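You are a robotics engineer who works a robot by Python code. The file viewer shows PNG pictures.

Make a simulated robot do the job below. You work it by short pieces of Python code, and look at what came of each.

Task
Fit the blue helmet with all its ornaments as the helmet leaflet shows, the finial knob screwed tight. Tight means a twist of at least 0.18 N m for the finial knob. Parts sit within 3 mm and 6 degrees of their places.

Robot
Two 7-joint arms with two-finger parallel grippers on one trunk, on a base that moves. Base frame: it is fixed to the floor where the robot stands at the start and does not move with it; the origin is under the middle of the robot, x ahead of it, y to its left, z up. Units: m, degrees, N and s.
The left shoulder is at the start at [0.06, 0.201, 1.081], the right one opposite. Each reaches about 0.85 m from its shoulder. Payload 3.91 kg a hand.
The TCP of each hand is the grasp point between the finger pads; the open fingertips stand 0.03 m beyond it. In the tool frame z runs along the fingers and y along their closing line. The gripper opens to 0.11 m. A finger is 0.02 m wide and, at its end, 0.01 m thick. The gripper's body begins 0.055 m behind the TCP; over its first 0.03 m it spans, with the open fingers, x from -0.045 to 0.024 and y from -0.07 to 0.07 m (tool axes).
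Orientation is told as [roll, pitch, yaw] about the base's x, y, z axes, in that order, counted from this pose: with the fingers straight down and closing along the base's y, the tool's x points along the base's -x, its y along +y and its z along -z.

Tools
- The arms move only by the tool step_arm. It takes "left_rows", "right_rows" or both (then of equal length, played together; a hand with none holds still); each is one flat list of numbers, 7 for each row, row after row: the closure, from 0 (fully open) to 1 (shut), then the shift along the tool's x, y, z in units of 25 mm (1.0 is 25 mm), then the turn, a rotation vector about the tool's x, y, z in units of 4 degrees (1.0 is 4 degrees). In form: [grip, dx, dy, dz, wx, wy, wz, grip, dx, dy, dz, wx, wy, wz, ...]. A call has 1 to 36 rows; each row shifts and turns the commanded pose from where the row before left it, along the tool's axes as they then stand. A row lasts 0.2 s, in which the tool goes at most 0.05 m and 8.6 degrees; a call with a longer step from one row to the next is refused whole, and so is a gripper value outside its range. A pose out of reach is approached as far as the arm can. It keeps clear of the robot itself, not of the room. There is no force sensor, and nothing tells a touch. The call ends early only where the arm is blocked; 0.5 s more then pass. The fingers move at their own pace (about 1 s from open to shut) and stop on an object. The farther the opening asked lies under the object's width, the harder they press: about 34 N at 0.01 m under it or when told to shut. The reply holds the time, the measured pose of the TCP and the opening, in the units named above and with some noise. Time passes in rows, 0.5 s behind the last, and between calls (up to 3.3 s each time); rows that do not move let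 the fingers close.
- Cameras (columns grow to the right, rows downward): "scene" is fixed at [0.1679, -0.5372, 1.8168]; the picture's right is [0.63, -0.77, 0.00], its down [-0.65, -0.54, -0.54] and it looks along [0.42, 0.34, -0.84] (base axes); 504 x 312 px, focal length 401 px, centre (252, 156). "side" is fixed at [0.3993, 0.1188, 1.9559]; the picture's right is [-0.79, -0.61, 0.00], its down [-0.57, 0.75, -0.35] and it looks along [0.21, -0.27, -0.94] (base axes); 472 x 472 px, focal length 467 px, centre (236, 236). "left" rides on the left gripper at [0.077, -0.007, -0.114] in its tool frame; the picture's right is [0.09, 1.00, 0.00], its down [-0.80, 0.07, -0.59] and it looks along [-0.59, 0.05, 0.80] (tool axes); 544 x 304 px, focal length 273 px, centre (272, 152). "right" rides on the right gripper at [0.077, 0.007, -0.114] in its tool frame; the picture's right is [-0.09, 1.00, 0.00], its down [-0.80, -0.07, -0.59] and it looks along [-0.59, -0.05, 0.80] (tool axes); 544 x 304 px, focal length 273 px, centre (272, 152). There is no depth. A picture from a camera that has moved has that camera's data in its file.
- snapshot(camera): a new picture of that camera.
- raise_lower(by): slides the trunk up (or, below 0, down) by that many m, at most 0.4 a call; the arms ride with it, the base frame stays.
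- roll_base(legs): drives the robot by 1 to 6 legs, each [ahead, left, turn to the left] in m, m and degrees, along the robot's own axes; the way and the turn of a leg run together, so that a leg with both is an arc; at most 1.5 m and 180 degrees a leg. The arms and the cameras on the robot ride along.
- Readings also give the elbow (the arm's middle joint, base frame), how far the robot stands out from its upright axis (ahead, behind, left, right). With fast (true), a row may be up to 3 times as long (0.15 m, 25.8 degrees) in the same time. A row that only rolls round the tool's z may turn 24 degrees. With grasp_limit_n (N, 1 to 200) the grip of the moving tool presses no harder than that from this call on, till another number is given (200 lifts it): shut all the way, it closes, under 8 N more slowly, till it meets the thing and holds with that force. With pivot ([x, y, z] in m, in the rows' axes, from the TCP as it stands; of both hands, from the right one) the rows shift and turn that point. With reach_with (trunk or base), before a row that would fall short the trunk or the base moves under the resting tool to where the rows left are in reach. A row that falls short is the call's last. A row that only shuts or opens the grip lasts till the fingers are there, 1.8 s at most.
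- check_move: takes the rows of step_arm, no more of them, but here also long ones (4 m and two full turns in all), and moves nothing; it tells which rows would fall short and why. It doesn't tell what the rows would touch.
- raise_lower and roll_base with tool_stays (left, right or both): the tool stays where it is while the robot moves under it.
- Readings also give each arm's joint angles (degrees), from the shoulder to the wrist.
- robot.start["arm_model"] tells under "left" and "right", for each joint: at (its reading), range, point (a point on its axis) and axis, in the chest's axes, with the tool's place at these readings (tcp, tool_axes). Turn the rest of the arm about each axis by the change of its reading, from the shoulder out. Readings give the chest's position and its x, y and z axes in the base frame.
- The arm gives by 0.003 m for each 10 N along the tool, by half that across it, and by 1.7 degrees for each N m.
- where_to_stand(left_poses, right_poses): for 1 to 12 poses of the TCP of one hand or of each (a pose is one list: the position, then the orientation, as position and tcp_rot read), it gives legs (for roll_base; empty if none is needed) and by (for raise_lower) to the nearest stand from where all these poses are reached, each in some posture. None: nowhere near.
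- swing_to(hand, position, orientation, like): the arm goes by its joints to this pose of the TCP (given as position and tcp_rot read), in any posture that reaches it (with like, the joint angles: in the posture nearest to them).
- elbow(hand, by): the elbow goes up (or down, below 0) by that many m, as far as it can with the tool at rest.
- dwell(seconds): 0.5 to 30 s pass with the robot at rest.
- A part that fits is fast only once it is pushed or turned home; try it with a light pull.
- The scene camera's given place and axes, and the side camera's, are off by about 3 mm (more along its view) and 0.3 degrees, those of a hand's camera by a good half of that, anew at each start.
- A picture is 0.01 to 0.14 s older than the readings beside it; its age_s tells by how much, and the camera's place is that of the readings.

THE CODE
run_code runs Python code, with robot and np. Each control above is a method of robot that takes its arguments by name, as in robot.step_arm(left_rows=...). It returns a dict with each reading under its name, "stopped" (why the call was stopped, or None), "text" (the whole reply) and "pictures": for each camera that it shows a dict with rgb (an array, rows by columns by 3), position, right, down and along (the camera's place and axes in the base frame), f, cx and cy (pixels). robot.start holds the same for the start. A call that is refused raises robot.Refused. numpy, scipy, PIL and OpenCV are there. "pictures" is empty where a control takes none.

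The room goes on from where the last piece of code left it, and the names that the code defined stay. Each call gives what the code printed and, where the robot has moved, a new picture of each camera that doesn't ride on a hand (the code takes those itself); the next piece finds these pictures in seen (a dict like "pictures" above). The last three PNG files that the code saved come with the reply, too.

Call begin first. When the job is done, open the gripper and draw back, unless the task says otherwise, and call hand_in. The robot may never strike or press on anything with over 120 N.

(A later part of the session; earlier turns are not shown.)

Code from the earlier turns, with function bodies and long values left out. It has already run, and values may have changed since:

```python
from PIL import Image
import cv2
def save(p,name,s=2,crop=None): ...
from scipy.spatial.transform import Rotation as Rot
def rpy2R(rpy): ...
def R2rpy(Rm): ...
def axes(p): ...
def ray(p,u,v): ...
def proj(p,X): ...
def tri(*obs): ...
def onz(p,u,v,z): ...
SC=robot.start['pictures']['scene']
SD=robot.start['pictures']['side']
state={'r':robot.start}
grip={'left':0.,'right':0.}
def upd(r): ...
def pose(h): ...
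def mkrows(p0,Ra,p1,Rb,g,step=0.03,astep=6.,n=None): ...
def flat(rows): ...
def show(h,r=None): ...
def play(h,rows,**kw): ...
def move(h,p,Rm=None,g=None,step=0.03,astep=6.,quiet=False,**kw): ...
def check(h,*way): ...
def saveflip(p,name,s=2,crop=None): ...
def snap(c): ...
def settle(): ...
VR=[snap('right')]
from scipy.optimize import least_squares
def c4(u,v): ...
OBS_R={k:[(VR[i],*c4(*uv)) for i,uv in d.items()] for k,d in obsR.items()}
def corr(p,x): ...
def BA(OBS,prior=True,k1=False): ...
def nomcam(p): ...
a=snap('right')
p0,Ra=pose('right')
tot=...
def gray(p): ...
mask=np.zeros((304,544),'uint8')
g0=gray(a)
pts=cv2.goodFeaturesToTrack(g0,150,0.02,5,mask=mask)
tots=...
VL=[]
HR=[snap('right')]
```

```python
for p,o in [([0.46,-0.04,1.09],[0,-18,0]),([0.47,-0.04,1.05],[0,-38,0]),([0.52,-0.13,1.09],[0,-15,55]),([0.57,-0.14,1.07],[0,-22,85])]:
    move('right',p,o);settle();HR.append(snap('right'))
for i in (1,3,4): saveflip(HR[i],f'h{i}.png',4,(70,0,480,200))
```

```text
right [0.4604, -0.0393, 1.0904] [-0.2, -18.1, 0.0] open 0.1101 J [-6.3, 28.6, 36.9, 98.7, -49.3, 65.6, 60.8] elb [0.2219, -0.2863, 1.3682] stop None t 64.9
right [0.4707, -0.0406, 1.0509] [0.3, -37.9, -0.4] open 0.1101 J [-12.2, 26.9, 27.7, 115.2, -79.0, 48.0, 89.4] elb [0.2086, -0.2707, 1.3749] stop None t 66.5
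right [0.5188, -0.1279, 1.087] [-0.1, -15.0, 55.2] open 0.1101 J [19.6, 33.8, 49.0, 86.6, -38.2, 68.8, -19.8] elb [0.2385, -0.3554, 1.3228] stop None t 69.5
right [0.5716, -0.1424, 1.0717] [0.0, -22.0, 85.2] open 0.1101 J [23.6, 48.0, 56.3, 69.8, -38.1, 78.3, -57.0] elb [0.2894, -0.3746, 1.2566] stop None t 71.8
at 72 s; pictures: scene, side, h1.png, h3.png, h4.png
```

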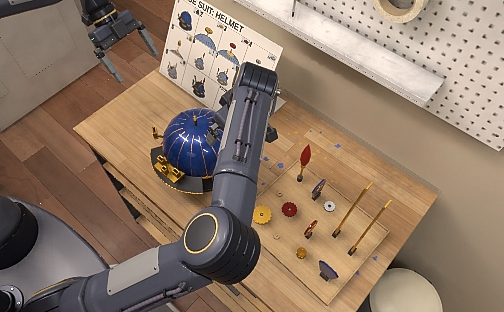

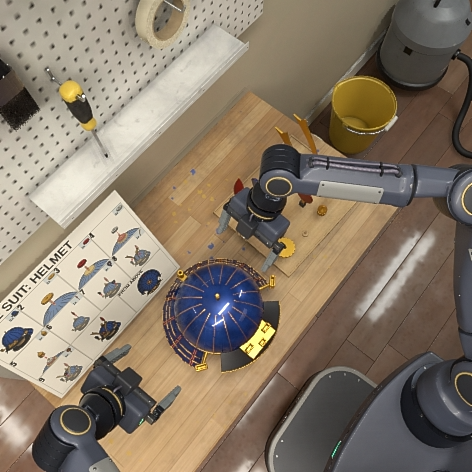

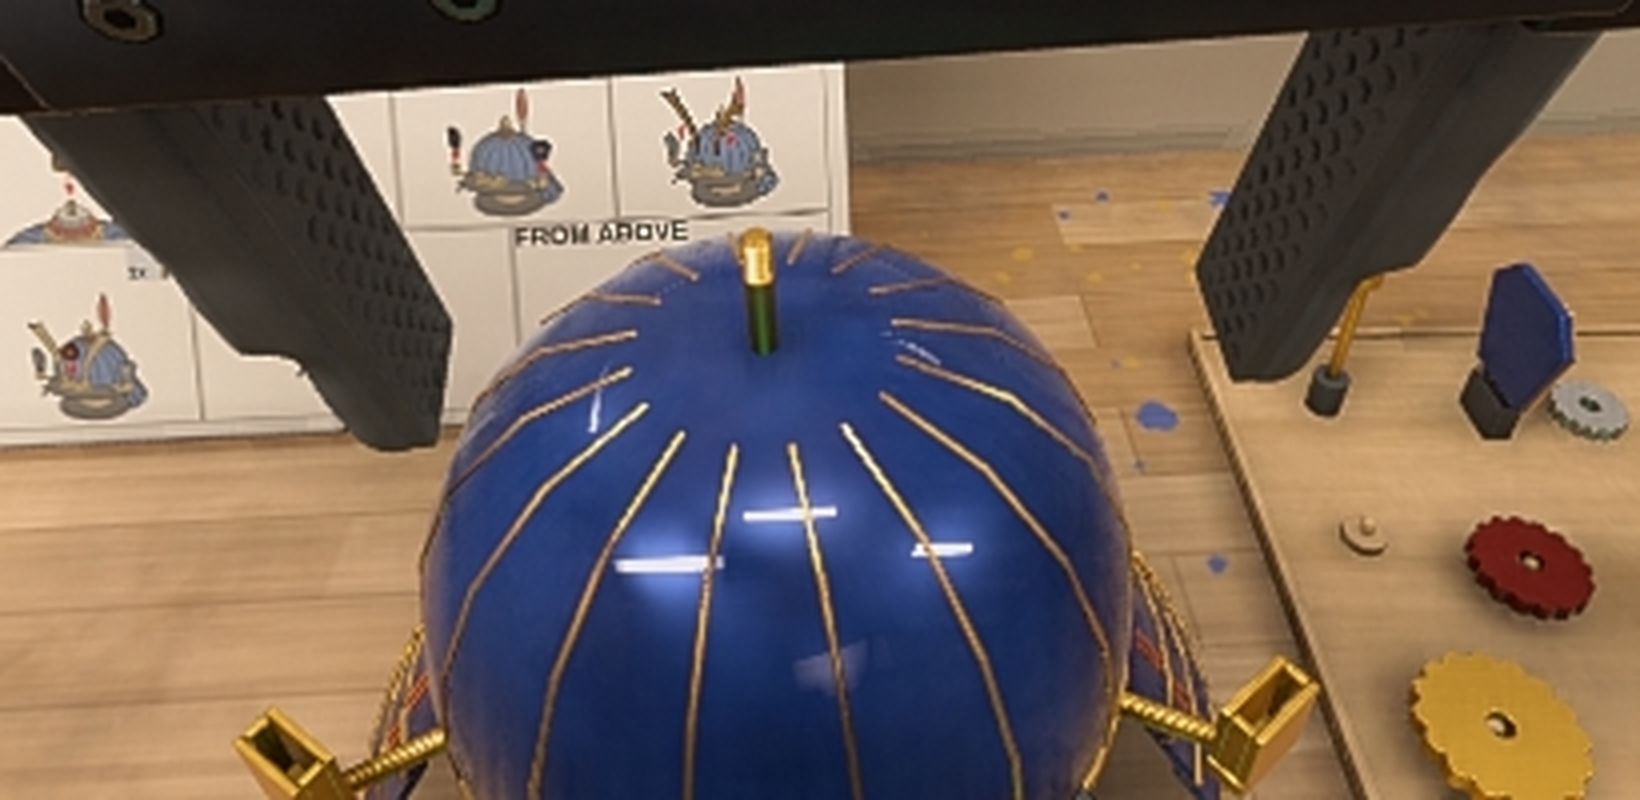

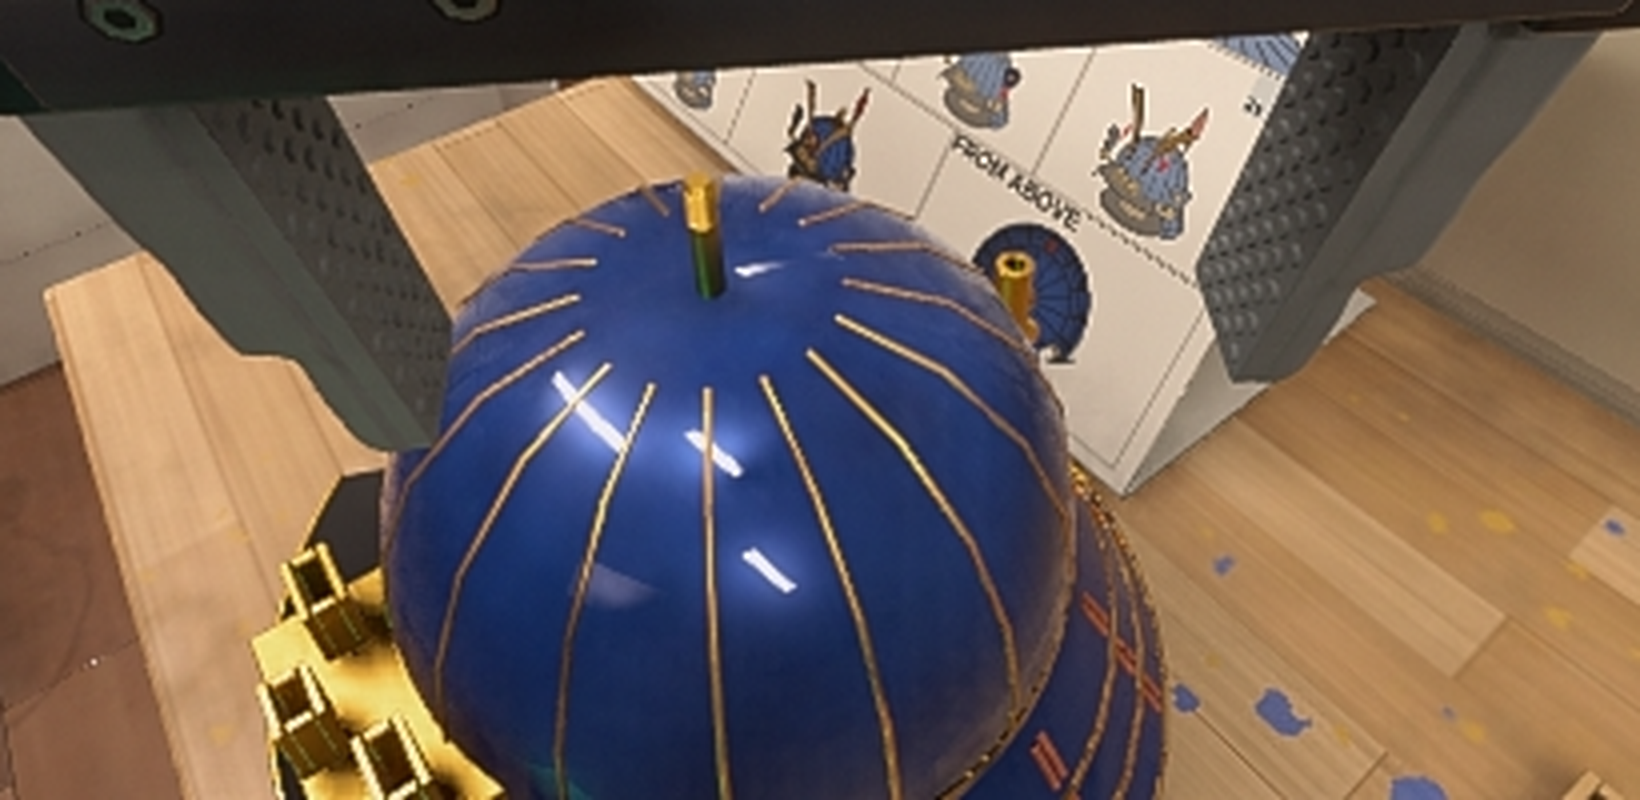

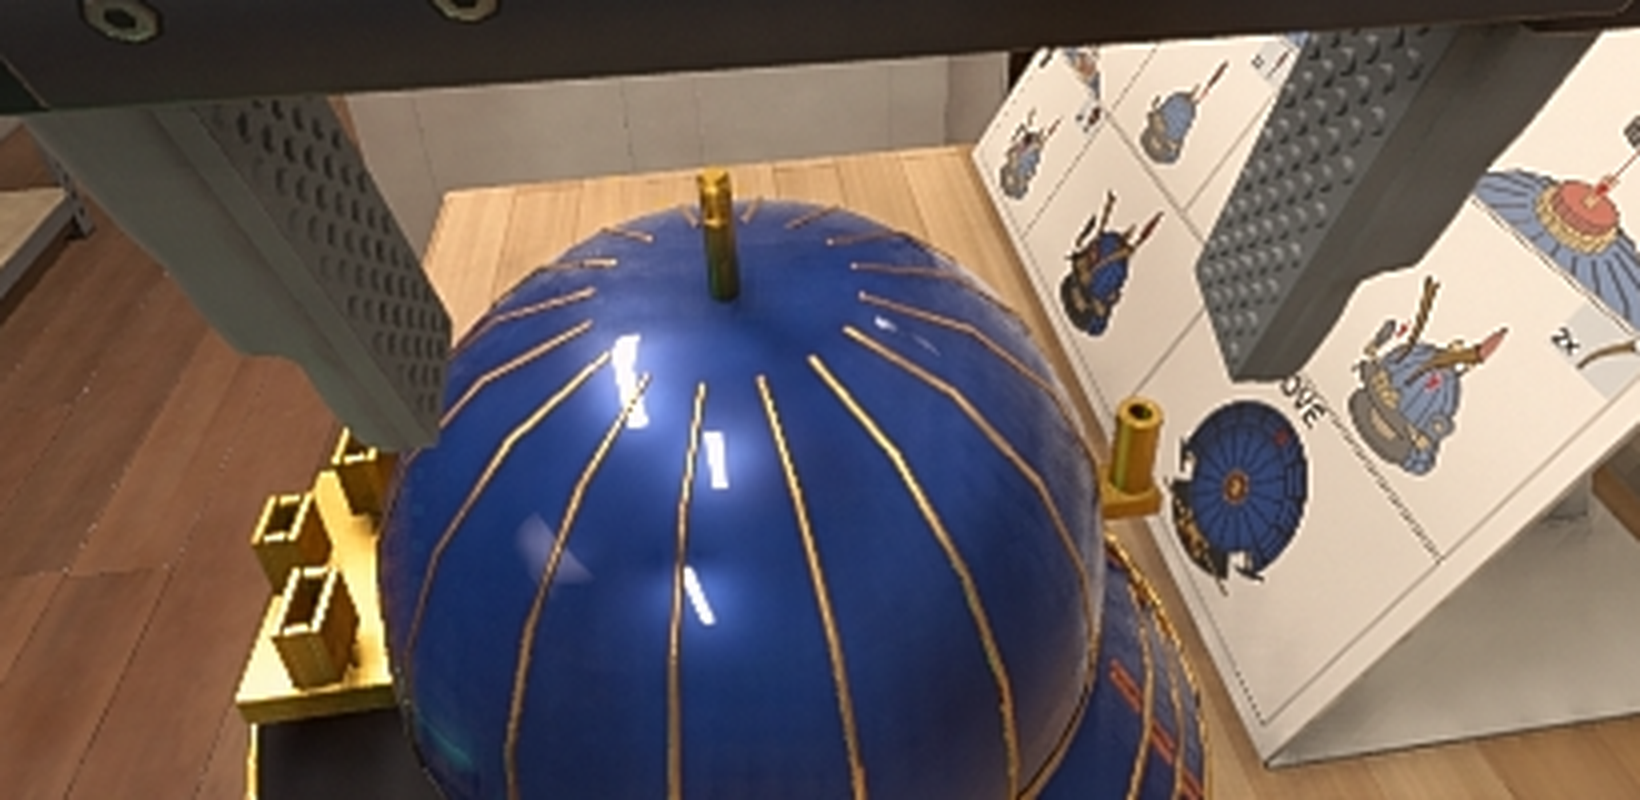

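```python
def f4(U,V): return (480-U/4,200-V/4)
ribobs=[(VL[0],[(797,218),(760,231),(737,254),(723,280),(733,309),(763,335),(811,352),(866,359),(921,352),(981,308),(890,218)]),
(VL[1],[(682,431),(667,459),(678,490),(714,519),(773,539),(846,546),(913,539),(987,493),(985,462),(961,434)]),
(HR[0],[(629,100),(684,103),(739,94),(783,73)]),
(HR[1],[(696,277),(659,301),(635,334),(631,371),(646,405),(683,433),(735,446),(793,445),(845,426),(883,395),(898,358),(893,322),(871,292),(834,270),(791,263)]),
(HR[3],[(667,214),(623,233),(595,262),(577,298),(582,334),(609,366),(652,385),(708,389),(765,377),(809,351),(837,318),(844,282),(833,248),(801,223),(762,210)]),
(HR[4],[(651,240),(615,263),(593,291),(590,325),(702,383),(761,377),(812,358),(847,329),(861,295),(853,266),(828,242),(789,226)])]
OB=dict(OBS_R)
def add(k,*o): OB.setdefault(k,[]).extend([(p,*f4(U,V)) for p,U,V in o])
add('postbase',(VL[0],853,277),(VL[1],828,461),(HR[1],764,345),(HR[3],711,288),(HR[4],724,293))
add('posttop',(VL[0],860,160),(VL[1],837,308),(HR[1],755,238),(HR[3],700,183),(HR[4],712,178))
add('plumesock',(VL[0],459,398),(VL[1],326,631),(HR[3],1015,263),(HR[4],1139,410))
add('b1',(HR[0],1165,212),(HR[1],1157,415))
add('b4',(HR[0],1187,351),(HR[1],1217,564))
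add('gold',(HR[0],1423,524),(HR[1],1500,726));add('red',(HR[0],1510,389),(HR[1],1530,561));add('white',(HR[1],1590,404))
add('b2',(VL[1],231,518));add('knobtip',(VL[0],948,157))
add('b5',(VL[1],117,596),(VL[0],254,332),(HR[1],1102,196));add('b6',(VL[1],109,638),(VL[0],255,368),(HR[1],1064,215))
for k in OB: print(k,tri(*OB[k])[0],np.abs(tri(*OB[k])[1]).max())
c=tri(*OB['postbase'])[0]
for p,l in ribobs:
    X=np.array([onz(p,*f4(*uv),c[2]-0.006) for uv in l])-c
    print(np.round(np.degrees(np.arctan2(X[:,1],X[:,0]))),np.round(np.hypot(X[:,0],X[:,1])*1e3))
```

```text
gold [ 0.5337 -0.2691  0.8018] 2.4
red [ 0.5959 -0.319   0.8014] 2.3
white [ 0.6771 -0.4     0.7952] 2.1
knobtip [ 0.5163 -0.4173  0.822 ] 1.8
pegA [ 0.5148 -0.3366  0.7959] 1.3
pegB [ 0.623  -0.2653  0.7951] 0.8
b1 [ 0.7049 -0.2084  0.7796] 2.2
b2 [ 0.8802 -0.3027  0.7766] 1.3
b4 [ 0.6197 -0.2074  0.7819] 1.5
postbase [ 0.5614 -0.0275  0.979 ] 1.1
posttop [ 0.5615 -0.0279  1.0141] 0.9
plumesock [ 0.6795 -0.0317  0.921 ] 0.9
b5 [ 0.8975 -0.2414  0.7707] 0.6
b6 [ 0.8806 -0.2126  0.7704] 0.5
[ -64.  -46.  -26.   -4.   19.   44.   72.  101.  130.  179. -101.] [44. 42. 38. 36. 33. 30. 27. 28. 29. 35. 44.]
[ -28.   -8.   15.   40.   68.  101.  132. -177. -155. -135.] [42. 38. 33. 29. 26. 25. 27. 35. 39. 43.]
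[ 158. -170. -140. -112.] [27. 26. 27. 30.]
[  26.   46.   67.   90.  113.  139.  166. -167. -141. -117.  -94.  -73.  -53.  -32.  -14.] [41. 39. 37. 34. 32. 30. 29. 30. 32. 34. 36. 38. 40. 42. 41.]
[  75.   95.  114.  135.  157. -180. -156. -129. -101.  -75.  -50.  -27.   -4.   17.   36.] [42. 42. 40. 38. 36. 33. 31. 30. 30. 30. 33. 35. 38. 40. 41.]
[ 115.  134.  153.  176. -107.  -76.  -48.  -23.    1.   21.   40.   60.] [43. 41. 38. 35. 27. 27. 29. 33. 36. 39. 42. 44.]
at 72 s; pictures: none, as the robot has not moved
```

```python
def ribs(h): # cx,cy,z,r,yaw
    a=h[4]+np.arange(16)*np.pi/8
    return np.c_[h[0]+h[3]*np.cos(a),h[1]+h[3]*np.sin(a),np.full(16,h[2])]
h0=np.array([0.5614,-0.0277,0.977,0.034,np.radians(-2)])
RO=[]
for p,l in ribobs:
    pr=proj(p,ribs(h0))
    for uv in l:
        q=np.array(f4(*uv));j=np.argmin(np.linalg.norm(pr-q,axis=1));RO.append((p,j,q))
OB['posttop'].append((SD,651/3,886/3));OB['gold'].append((SD,853/3,742/3));OB['red']+=[(SD,829/3,661/3),(SC,868/3,628/3)];OB['white']+=[(SD,808/3,549/3),(SC,988/3,618/3)]
OB['plumesock'].append((SD,543/3,821/3));OB['b1']+=[(SD,658/3,692/3),(SC,841/3,495/3)];OB['b2']+=[(SD,579/3,515/3),(SC,1013/3,437/3)]
SD['cam']='side';SC['cam']='scene'
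CAMS=['left','right','side','scene']
def BA2(OB,RO,sp=0.0007,sr=0.07):
    keys=list(OB);X0=np.array([tri(*OB[k])[0] for k in keys])
    views=[]
    for p in [o[0] for k in keys for o in OB[k]]+[o[0] for o in RO]:
        if not any(p is v for v in views): views.append(p)
    vi={id(v):i for i,v in enumerate(views)};nv=len(views);nk=len(keys)
    def un(x): return x[:24].reshape(4,6),x[24:29],x[29:29+3*nk].reshape(nk,3),x[29+3*nk:].reshape(nv,6)
    def res(x):
        he,h,X,dv=un(x);cv=[corr(v,he[CAMS.index(v['cam'])]+dv[i]) for i,v in enumerate(views)];out=[]
        for j,k in enumerate(keys):
            for p,u,v in OB[k]: out.append((proj(cv[vi[id(p)]],X[j])-[u,v])/0.3)
        rb=ribs(h)
        for p,j,q in RO: out.append((proj(cv[vi[id(p)]],rb[j])-q)/0.35)
        n=2*len(out)
        out.append((he/np.array([[.0017]*3+[np.radians(.18)]*3]*2+[[.003,.003,.006]+[np.radians(.3)]*3]*2)).ravel())
        out.append((dv/np.array([sp]*3+[np.radians(sr)]*3)).ravel())
        res.n=n;return np.concatenate(out)
    s=least_squares(res,np.r_[np.zeros(24),h0,X0.ravel(),np.zeros(6*nv)],x_scale=1e-3,loss='soft_l1',f_scale=2)
    he,h,X,dv=un(s.x);sd=un(np.sqrt(np.diag(np.linalg.inv(s.jac.T@s.jac))))
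    print('rms px',np.sqrt(np.mean(s.fun[:res.n]**2))*.3,'view t',np.sqrt(np.mean(dv[:,:3]**2))*1e3,'view r',np.degrees(np.sqrt(np.mean(dv[:,3:]**2))))
    for i,c in enumerate(CAMS): print(c,he[i,:3]*1e3,np.degrees(he[i,3:]),'sd',sd[0][i,:3]*1e3)
    print('ring',h,np.degrees(h[4]))
    for j,k in enumerate(keys): print(k,X[j],sd[2][j]*1e3)
    for i,v in enumerate(views): v['fit']=he[CAMS.index(v['cam'])]+dv[i]
    return dict(zip(CAMS,he)),h,dict(zip(keys,X))
HE,ring,P=BA2(OB,RO)
```

```text
rms px 1.8643439935552022 view t 0.6077250993369684 view r 0.030956245896696325
left [ 0.4176 -1.1878  2.3668] [-0.3199 -0.2349 -0.3704] sd [0.9385 1.1602 1.4038]
right [-0.1637  0.8437  5.7094] [0.0277 0.1533 0.0419] sd [0.5806 0.9539 0.9902]
side [-2.4634 -0.7138 -4.8654] [-0.1287  0.0933  0.0854] sd [2.4808 2.4245 3.5164]
scene [-0.1284  0.1407  5.4693] [-0.1634  0.0883  0.2008] sd [2.6484 2.6973 4.5055]
ring [ 0.5598 -0.0264  0.9773  0.0332 -0.0083] -0.4770523731751262
gold [ 0.5363 -0.269   0.8017] [0.5331 0.4767 1.2236]
red [ 0.5976 -0.3183  0.8014] [0.5266 0.4895 1.2573]
white [ 0.6772 -0.3983  0.796 ] [0.5967 0.5626 1.3375]
knobtip [ 0.5172 -0.4158  0.8255] [0.5403 0.5491 1.242 ]
pegA [ 0.5165 -0.3367  0.7989] [0.5447 0.4925 1.2447]
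pegB [ 0.6227 -0.2666  0.7978] [0.5827 0.5137 1.2871]
b1 [ 0.7057 -0.2084  0.7797] [0.6869 0.5719 1.3526]
b2 [ 0.8747 -0.3031  0.7795] [0.9407 0.7131 1.4792]
b4 [ 0.6227 -0.2067  0.7801] [0.6677 0.5462 1.3286]
postbase [ 0.561  -0.0263  0.9805] [0.5931 0.6439 1.1175]
posttop [ 0.5612 -0.0271  1.0149] [0.594  0.6688 1.0858]
plumesock [ 0.6759 -0.0301  0.9235] [0.7423 0.6437 1.1971]
b5 [ 0.8861 -0.2344  0.778 ] [1.6957 1.4339 1.9675]
b6 [ 0.8697 -0.2064  0.7776] [1.6034 1.3311 1.9353]
at 72 s; pictures: none, as the robot has not moved
```

```python
h0=np.array([0.5614,-0.0277,0.978,0.034,np.radians(9.25)])
RO=[]
for p,l in ribobs:
    pr=proj(p,ribs(h0))
    for uv in l:
        q=np.array(f4(*uv));j=np.argmin(np.linalg.norm(pr-q,axis=1));RO.append((p,j,q))
HE,ring,P=BA2(OB,RO)
```

```text
rms px 0.19601409827472652 view t 0.4398682063441627 view r 0.03289377343065005
left [-0.6502 -0.0138  4.0518] [-0.2293 -0.1651 -0.1363] sd [0.8892 1.0811 1.3523]
right [ 0.4126 -0.0775  2.931 ] [-0.1644  0.1212  0.0771] sd [0.5623 0.9062 0.9133]
side [ 0.1545 -0.9879 -4.8083] [-0.1422 -0.0232  0.1949] sd [2.3163 2.414  3.4018]
scene [-0.399   0.1407  2.2896] [-0.1278  0.0684  0.2222] sd [2.6555 2.6877 4.2522]
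ring [ 0.5602 -0.0274  0.9809  0.0343  0.156 ] 8.936517419205682
gold [ 0.5355 -0.2681  0.8018] [0.5134 0.472  1.1667]
red [ 0.5972 -0.3178  0.8017] [0.5142 0.4895 1.1989]
white [ 0.6771 -0.3983  0.7966] [0.5923 0.5622 1.2747]
knobtip [ 0.5163 -0.4159  0.8255] [0.526  0.547  1.1817]
pegA [ 0.5156 -0.3362  0.7989] [0.5277 0.4895 1.1885]
pegB [ 0.6224 -0.2658  0.7983] [0.5699 0.5133 1.2305]
b1 [ 0.7056 -0.2075  0.7805] [0.678  0.5717 1.294 ]
b2 [ 0.8744 -0.303   0.7813] [0.9374 0.7154 1.407 ]
b4 [ 0.6226 -0.2056  0.7804] [0.6523 0.5412 1.2718]
postbase [ 0.5602 -0.0272  0.9811] [0.5376 0.5694 1.0679]
posttop [ 0.5604 -0.0275  1.0155] [0.5386 0.5807 1.039 ]
plumesock [ 0.6756 -0.032   0.9242] [0.7201 0.6028 1.1483]
b5 [ 0.8839 -0.2326  0.7818] [1.6522 1.3955 1.8437]
b6 [ 0.8675 -0.2047  0.7814] [1.5584 1.2947 1.8109]
at 72 s; pictures: none, as the robot has not moved
```

```python
from PIL import ImageDraw
def cal(p,fit=True): return corr(p,p['fit'] if (fit and 'fit' in p) else HE[p['cam']])
# mean mount of each camera in the tool frame
def mount(vs):
    t=np.mean([v['tR'].T@(v['position']-v['tp']) for v in vs],0)
    A=Rot.from_matrix([v['tR'].T@axes(v) for v in vs]).mean().as_matrix()
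    return t,A
tR_,AR_=mount(VR+HR);print(tR_,AR_.T)
def toolcam(h):
    sg=1 if h=='right' else -1
    t=np.array([0.0770,0.0070*sg,-0.1143]);A=AR_.copy()
    if sg<0: A=np.diag([1,-1,1])@A@np.diag([-1,1,1])
    p=dict(position=t,right=A[:,0],down=A[:,1],along=A[:,2],f=272.8,cx=272.,cy=152.,cam=h)
    return corr(p,HE[h])
def view(p,name,ctr=None,w=100,hh=None,s=8,lines=(),pts=(),flip=None,cam=None,tick=10,ret=False):
    # crop round ctr (3D point or pixel), overlay; labels are in original pixel coordinates
    c=cam or cal(p);flip=(p['cam'] in('left','right')) if flip is None else flip
    hh=hh or w
    u,v=(proj(c,ctr) if len(ctr)==3 else ctr);x0,y0=int(round(u-w/2)),int(round(v-hh/2))
    im=Image.fromarray(np.asarray(p['rgb']).astype('uint8')).crop((x0,y0,x0+w,y0+hh)).resize((w*s,hh*s),Image.BICUBIC)
    if flip: im=im.rotate(180)
    def T(q): 
        q=(np.asarray(q,float)-[x0,y0])*s
        return tuple(np.array([w*s,hh*s])-q) if flip else tuple(q)
    d=ImageDraw.Draw(im)
    for i,l in enumerate(lines):
        col=(0,255,0)
        if isinstance(l,tuple): l,col=l
        d.line([T(q) for q in proj(c,np.array(l))],fill=col,width=1)
    for X in pts:
        x,y=T(proj(c,X) if len(X)==3 else X);d.line([x-5,y,x+5,y],fill=(0,255,255));d.line([x,y-5,x,y+5],fill=(0,255,255))
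    if tick:
        for x in range(-(-x0//tick)*tick,x0+w,tick):
            X=T((x,y0))[0];d.line([X,0,X,8],fill=(255,255,255));d.text((X+2,6),str(x),fill=(255,255,255))
        for y in range(-(-y0//tick)*tick,y0+hh,tick):
            Y=T((x0,y))[1];d.line([0,Y,8,Y],fill=(255,255,255));d.text((10,Y-5),str(y),fill=(255,255,255))
    if name: im.save(name)
    im.info['map']=(x0,y0,w,hh,s,flip)
    return im
def sheet(ims,name,cols=None):
    cols=cols or len(ims);W=max(i.width for i in ims);H=max(i.height for i in ims);rows=-(-len(ims)//cols)
    S=Image.new('RGB',(W*cols,H*rows));global SHEET;SHEET=(W,H,cols,[i.info.get('map') for i in ims])
    for k,i in enumerate(ims): S.paste(i,((k%cols)*W,(k//cols)*H))
    S.save(name);return SHEET
def px(sh,X,Y):
    W,H,cols,maps=sh;k=int(Y//H)*cols+int(X//W);X%=W;Y%=H;x0,y0,w,hh,s,flip=maps[k]
    if flip: X,Y=w*s-X,hh*s-Y
    return (x0+X/s,y0+Y/s)
def circ(c,r,n=48,Rm=np.eye(3)):
    a=np.linspace(0,2*np.pi,n+1);return np.asarray(c)+np.c_[r*np.cos(a),r*np.sin(a),0*a]@Rm.T
def fing(op):
    return [np.array([[.01,s*op/2,-0.02],[.01,s*op/2,.03],[-.01,s*op/2,.03],[-.01,s*op/2,-.02]]) for s in(1,-1)]
a1=view(HR[1],None,(272,100),260,140,5,lines=fing(0.1101),cam=toolcam('right'));a2=view(VL[0],None,(272,100),260,140,5,lines=fing(0.1103),cam=toolcam('left'))
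sheet([a1,a2],'a.png',1)
ims=[]
for k,r in(('gold',.028),('red',.021),('white',.015)):
    for i in(4,5,6): ims.append(view(VR[i],None,P[k],80,64,6,lines=[circ(P[k],r),circ(P[k],.0045),(circ(P[k]-[0,0,.008],r),(255,0,255))]))
sheet(ims,'b.png',3)
```

```text
[ 0.0773  0.0058 -0.1145] [[-0.0877  0.9961  0.0013]
 [-0.8008 -0.0697 -0.5948]
 [-0.5924 -0.0532  0.8039]]
at 72 s; pictures: a.png, b.png
```

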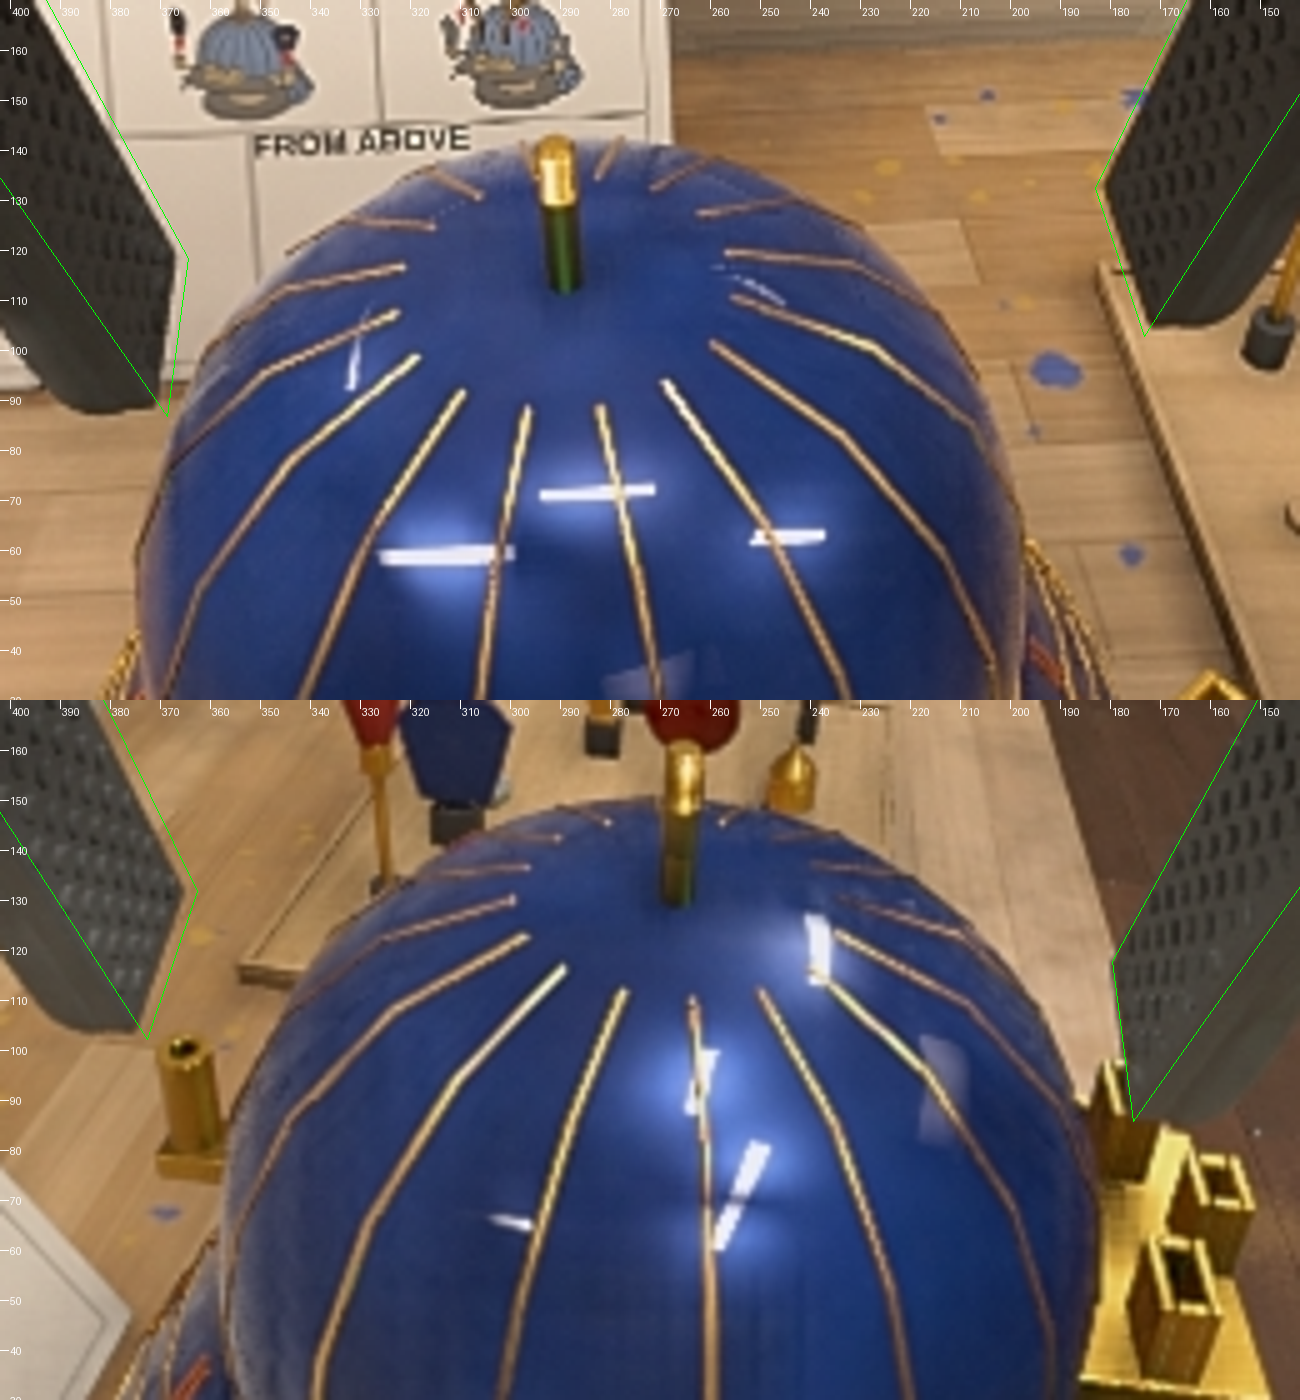

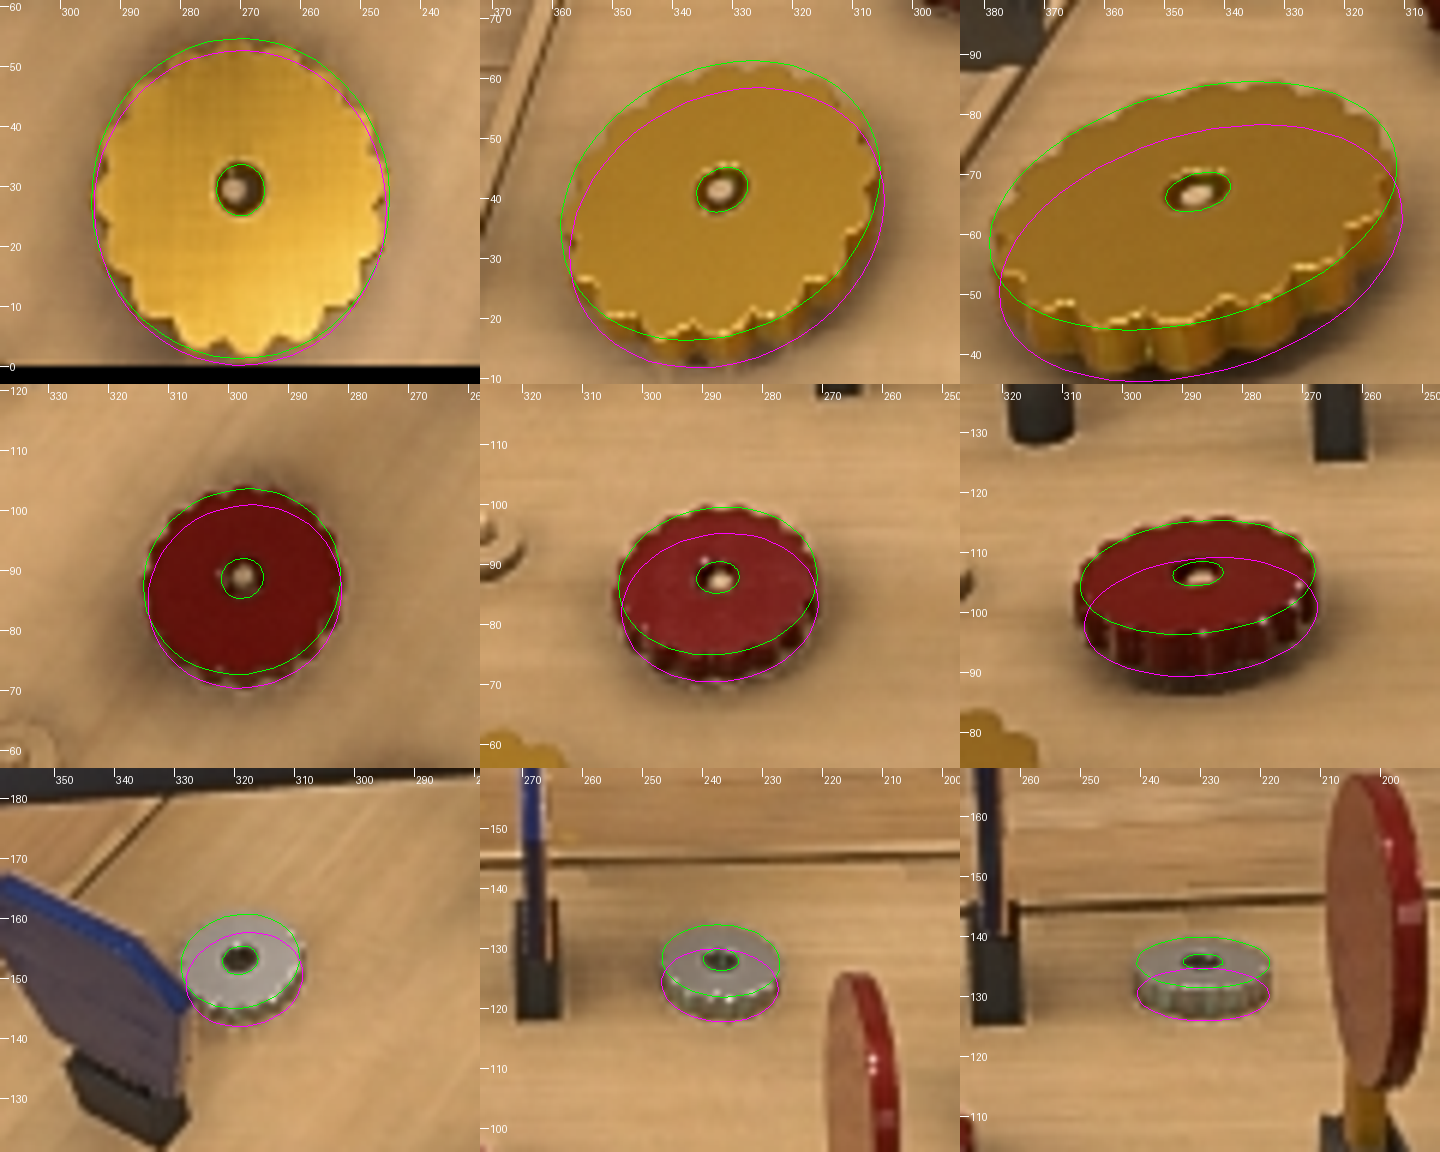

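```python
cmd={h:pose(h) for h in('left','right')}
def blend(h,k):
    p,Rm=cmd[h];q,Rq=pose(h)
    cmd[h]=(p+k*(q-p),Rm@Rot.from_rotvec(k*Rot.from_matrix(Rm.T@Rq).as_rotvec()).as_matrix())
def move(h,p=None,Rm=None,g=None,step=0.03,astep=6.,quiet=False,k=0.35,n=None,**kw):
    p0,Ra=cmd[h]
    if p is None: p=p0
    if Rm is None: Rm=Ra
    elif np.shape(Rm)==(3,): Rm=rpy2R(Rm)
    if g is not None: grip[h]=g
    p=np.array(p,float)
    r=play(h,mkrows(p0,Ra,p,Rm,grip[h],step,astep,n),**kw)
    cmd[h]=(p,Rm);q,Rq=pose(h);e=(q-p)*1e3;ea=Rot.from_matrix(Rq@Rm.T).as_rotvec(degrees=True)
    if r['stopped'] or np.linalg.norm(e)>8:
        print('!!! off target',e,r['stopped']);cmd[h]=(q,Rq)
    else: blend(h,k)
    if not quiet: print(h,r[h+'_position'],r[h+'_tcp_rot'],'err',e.round(1),ea.round(1),'op',r[h+'_opening'],'J',r[h+'_joint angles'],'t',r['clock'])
    if r['stopped']: raise RuntimeError('stopped: '+str(r['stopped']))
    return r
def rel(h,d,step=0.01,k=0,**kw): return move(h,cmd[h][0]+np.array(d,float)/1e3,step=step,k=k,**kw)
def G(op): return float(np.clip(1-op/0.11,0,1))
def setgrip(h,g,**kw):
    grip[h]=g;r=upd(robot.step_arm(**{h+'_rows':[g,0,0,0,0,0,0]},**kw));print(h,'opening',r[h+'_opening'],r[h+'_position'],r[h+'_tcp_rot'],r['stopped']);return r
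print('rim',onz(cal(VR[5]),*c4(1200,190),0.792),onz(cal(VR[5]),*c4(1065,570),0.792),onz(cal(VR[6]),*c4(1440,12),0.792))
move('right',[0.52,-0.27,1.08],[0,-10,40])
move('right',[0.53,-0.275,0.98],[0,0,0],g=G(0.07))
move('right',[*P['gold'][:2],0.865],[0,0,0],step=0.02);settle()
a=snap('right');sheet([view(a,None,(272,90),260,170,5,lines=[circ(P['gold'],.0275),circ(P['gold'],.0045)])],'a.png')
```

```text
rim [ 0.5553 -0.2213  0.792 ] [ 0.7434 -0.2385  0.792 ] [ 0.4855 -0.2179  0.792 ]
right [0.5167, -0.2697, 1.0801] [0.0, -10.1, 39.8] err [-3.3  0.3  0.1] [ 0.1 -0.1 -0.2] op 0.1101 J [34.3, 28.3, 46.9, 84.7, -36.7, 72.2, -22.6] t 74.7
right [0.5282, -0.2737, 0.9806] [-0.4, 0.1, -0.3] err [-1.8  1.3  0.6] [-0.4  0.1 -0.3] op 0.07 J [24.1, 38.6, 31.6, 84.2, -43.0, 68.9, 20.7] t 76.5
right [0.5377, -0.2667, 0.8666] [-0.4, 0.1, -0.2] err [2.2 1.4 1.6] [-0.4  0.1 -0.2] op 0.07 J [24.3, 50.9, 26.3, 85.3, -50.9, 56.5, 25.7] t 78.2
at 79 s; pictures: scene, side, a.png
```

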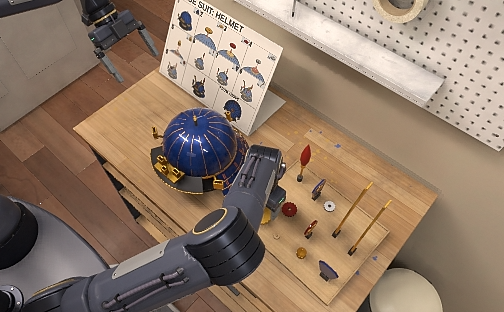

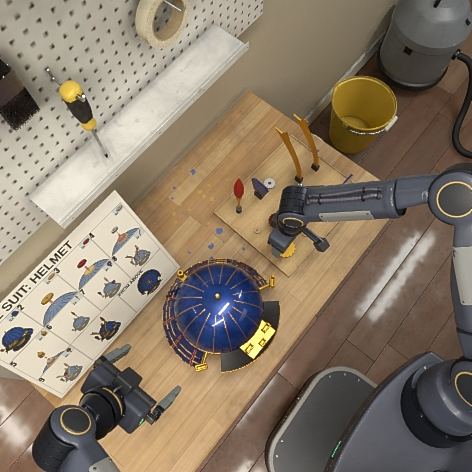

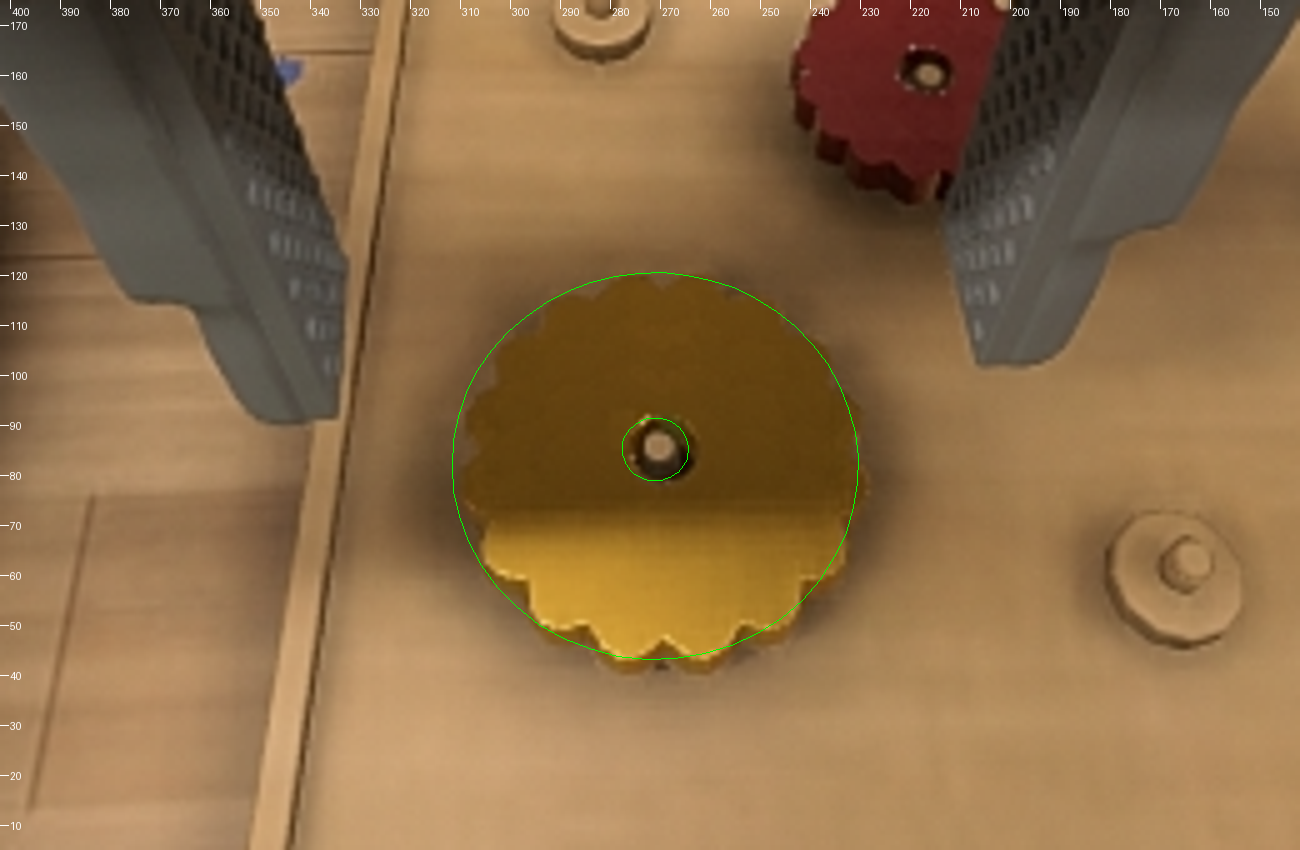

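```python
def handcam(h,p=None,Rm=None):
    p=cmd[h][0] if p is None else p;Rm=cmd[h][1] if Rm is None else Rm
    c=toolcam(h);q=dict(c);q['position']=p+Rm@c['position'];q['right'],q['down'],q['along']=(Rm@axes(c)).T;return q
print(cmd['right'][0],onz(handcam('right'),270.2,84.8,0.8018),onz(cal(a),270.2,84.8,0.8018))
cur=onz(handcam('right'),270.2,84.8,0.8018)
move('right',[cur[0],cur[1],0.838],[0,0,0],g=G(0.064),step=0.01,k=0.2);settle()
a=snap('right');sheet([view(a,None,(272,100),200,140,6,lines=[circ(cur,.0275),circ(cur,.0045)],cam=handcam('right'))],'a.png')
```

```text
[ 0.5363 -0.2676  0.8656] [ 0.5345 -0.268   0.8018] [ 0.5352 -0.2686  0.8018]
right [0.5339, -0.2678, 0.8382] [-0.1, -0.3, -0.2] err [-0.6  0.2  0.2] [-0.1 -0.3 -0.2] op 0.0639 J [24.8, 53.2, 24.5, 86.1, -52.6, 52.6, 26.6] t 79.8
at 80 s; pictures: scene, side, a.png
```

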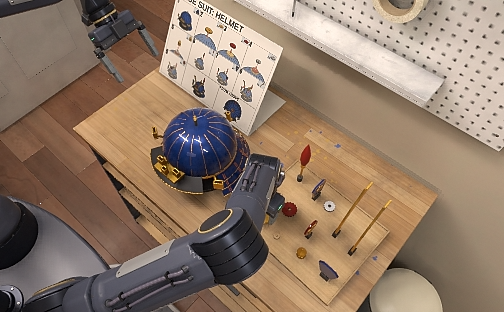

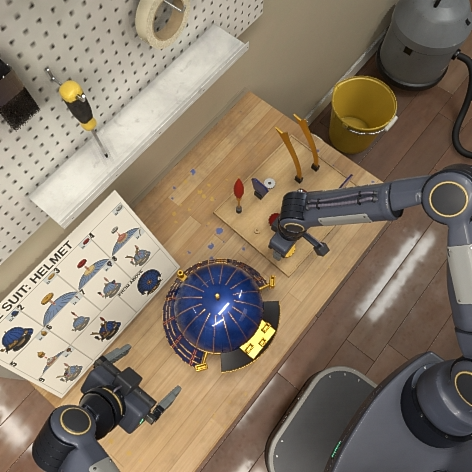

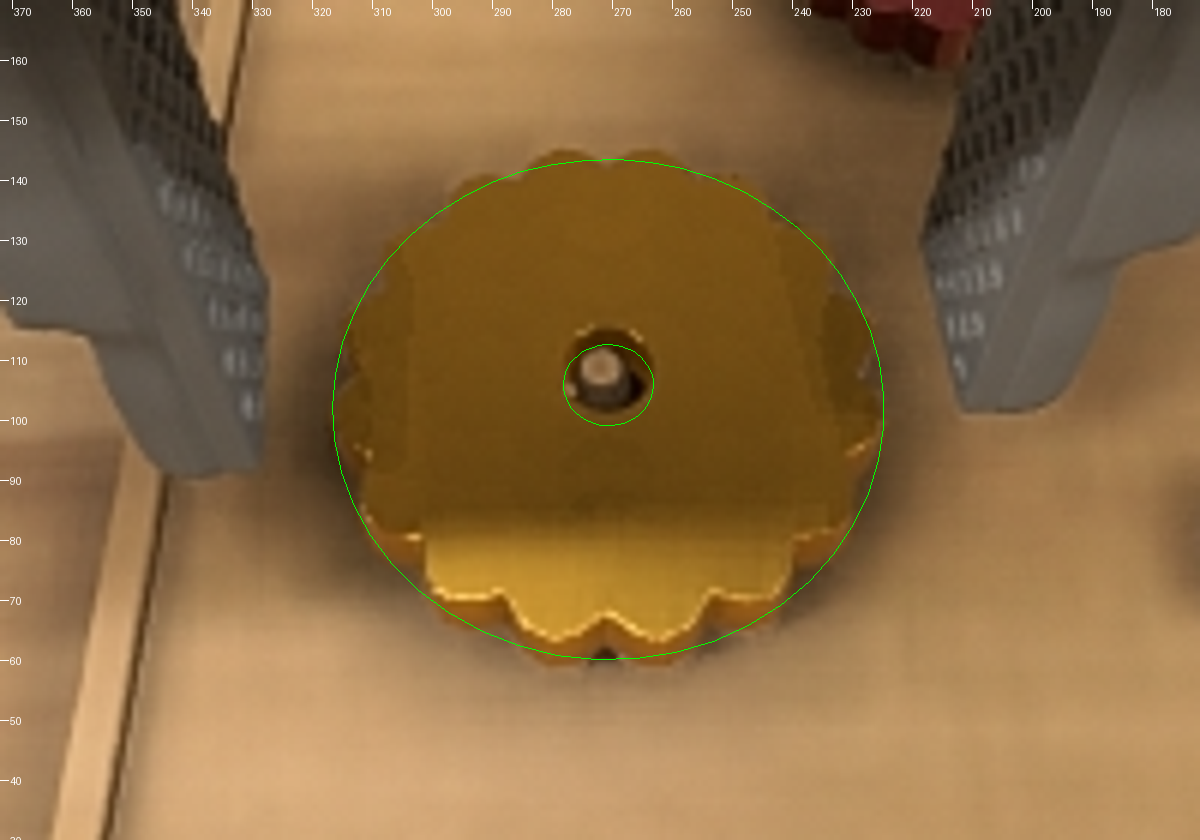

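```python
move('right',[cur[0]+0.001,cur[1],0.8225],step=0.006,k=0)
a0=snap('right')
setgrip('right',1,grasp_limit_n=20);settle()
a1=snap('right')
rel('right',[0,0,30],step=0.006);settle()
a2=snap('right')
tc=toolcam('right')
sheet([view(a,None,(272,110),160,120,5,lines=[circ([0,0,0.0207],.0275),circ([0,0,0.0207],.0045)],cam=tc) for a in(a0,a1,a2)],'a.png',2)
```

```text
right [0.5333, -0.2683, 0.8214] [-0.1, -0.3, -0.2] err [-2.2 -0.3 -1.1] [-0.1 -0.2 -0.2] op 0.0639 J [24.7, 55.1, 23.5, 85.5, -53.4, 51.1, 26.9] t 81.4
right opening 0.0551 [0.5328, -0.2675, 0.8225] [-0.1, -0.2, -0.2] None
right [0.5346, -0.2683, 0.8514] [0.0, -0.2, -0.2] err [-0.9 -0.3 -1.1] [ 0.  -0.1 -0.2] op 0.0551 J [24.3, 51.8, 24.7, 85.8, -51.0, 54.1, 25.5] t 84.6
at 85 s; pictures: scene, side, a.png
```

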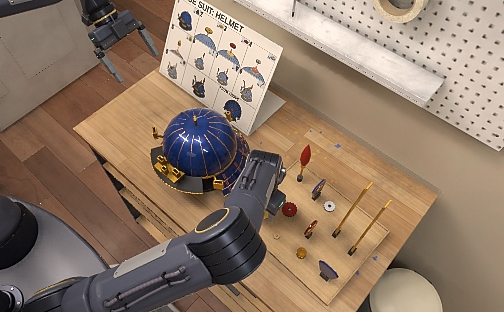

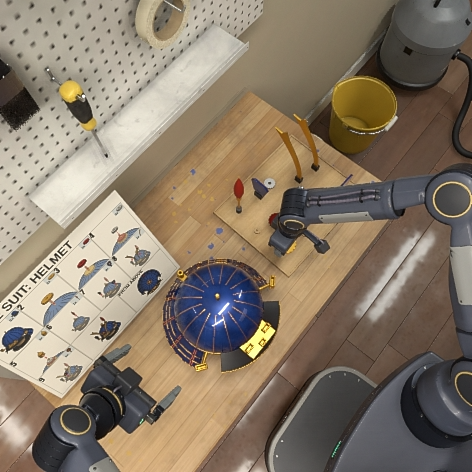

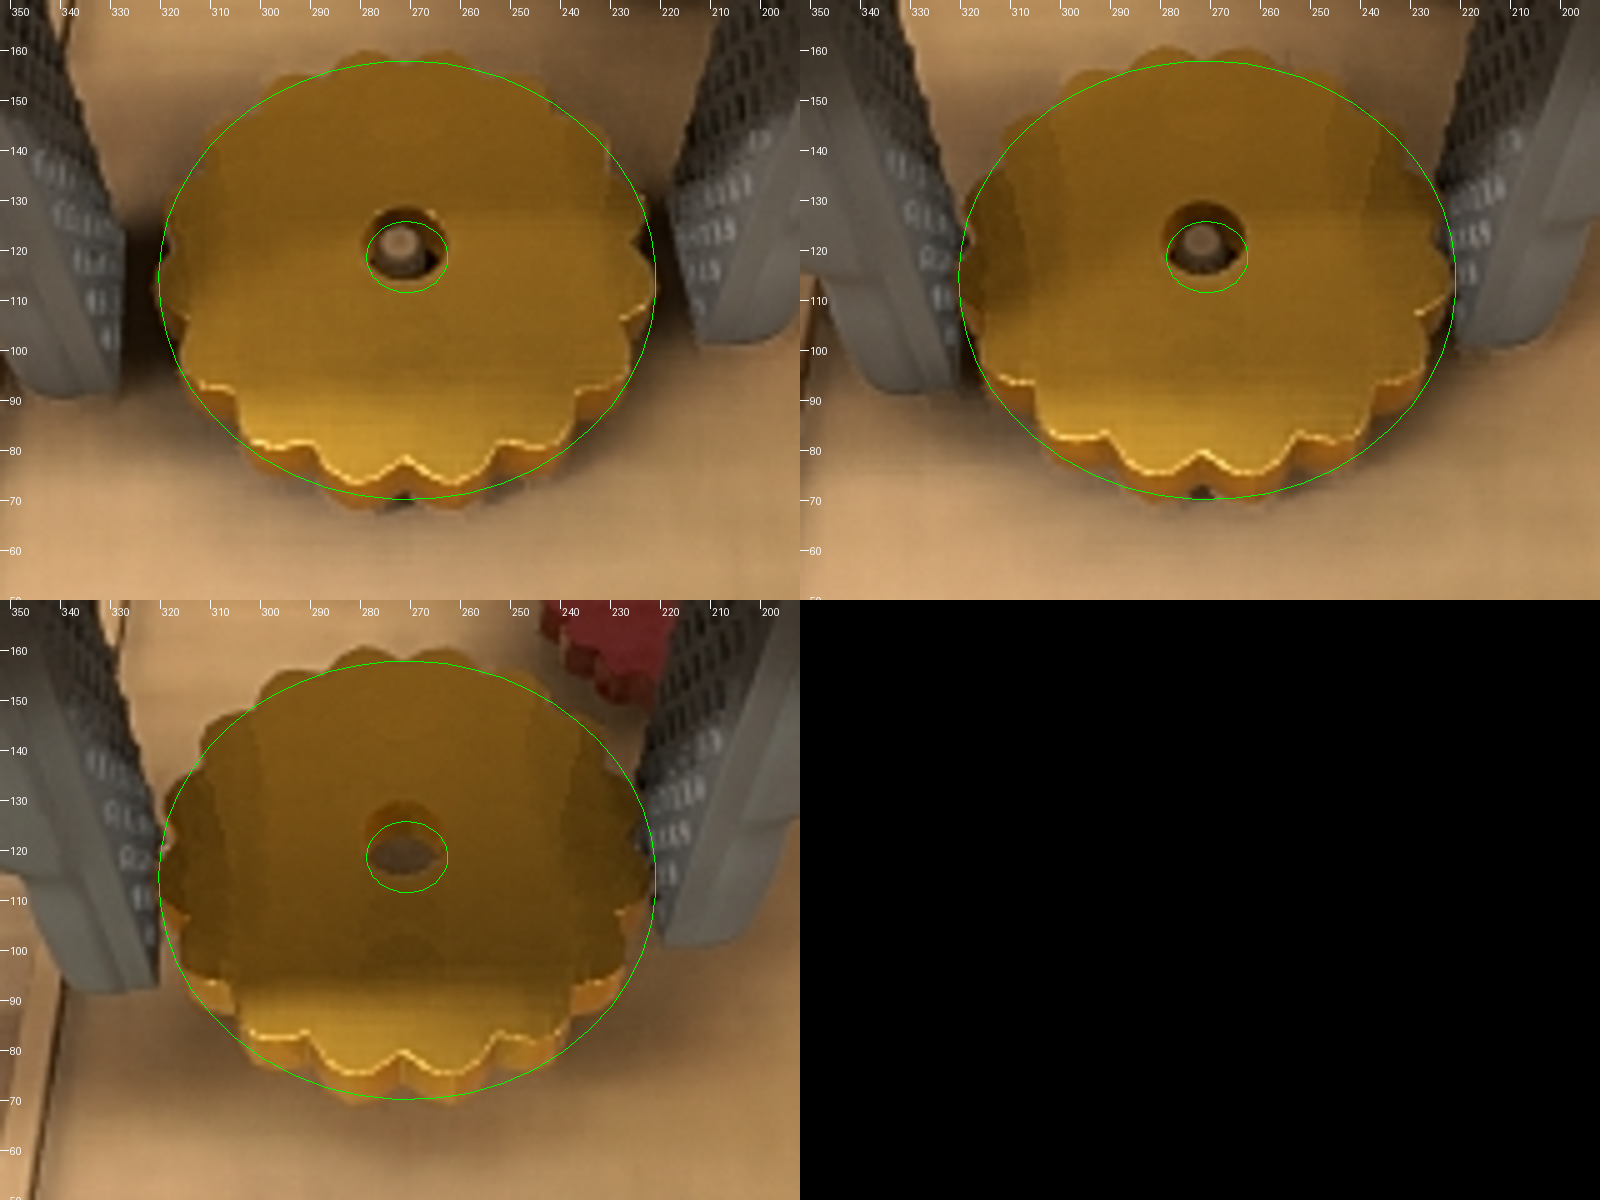

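```python
def onztool(h,u,v,z): return onz(toolcam(h),u,v,z)
hole=onztool('right',271.7,122.5,0.0207);print(hole)
POST=np.array([0.5603,-0.0274,1.0155])
move('right',[0.535,-0.268,1.07],[0,0,0])
Rm=rpy2R([0,0,0]);tgt=POST+[0,0,0.008+0.008]-Rm@hole
move('right',tgt+[0,0,0.018],[0,0,0])
move('left',[0.56,0.11,1.04],[0,-50,-90])
move('right',tgt,[0,0,0],step=0.008);settle()
def look2(ctr,w=120,hh=100,s=7,linesL=(),linesR=(),ptsL=(),ptsR=(),name='a.png',wr=None):
    global pl,pr_
    pl=snap('left');pr_=snap('right')
    return sheet([view(pl,None,ctr,w,hh,s,lines=linesL,pts=ptsL),view(pr_,None,ctr,w,hh,s,lines=linesR,pts=ptsR)],name)
ax=[[POST+[0,0,.03],POST-[0,0,.035]]]
sh=look2(POST,120,130,6,ax,ax,ribs(ring),ribs(ring))
```

```text
[-0.0025  0.0004  0.0207]
right [0.5313, -0.2669, 1.0701] [0.0, -0.2, -0.2] err [-3.7  1.1  0.1] [-0.  -0.2 -0.2] op 0.0551 J [21.0, 33.5, 34.6, 76.3, -38.7, 81.1, 17.8] t 87.2
right [0.5574, -0.0281, 1.0706] [-0.1, -0.1, 0.2] err [-0.4 -0.3  0.4] [-0.1 -0.1  0.2] op 0.0551 J [-8.8, 51.6, 33.8, 61.1, -42.6, 87.3, 41.5] t 89.5
left [0.562, 0.1127, 1.0393] [0.2, -49.8, -90.1] err [ 2.   2.7 -0.7] [ 0.2 -0.1  0.1] op 0.1103 J [21.0, 44.2, 29.4, 76.5, 10.9, 62.9, -94.2] t 90.5
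right [0.5588, -0.0302, 1.0525] [0.0, -0.1, 0.2] err [ 1.  -2.4  0.3] [ 0.  -0.1  0.2] op 0.0551 J [-7.8, 52.0, 33.3, 63.5, -42.8, 84.6, 41.9] t 92.0
at 93 s; pictures: scene, side, a.png
```

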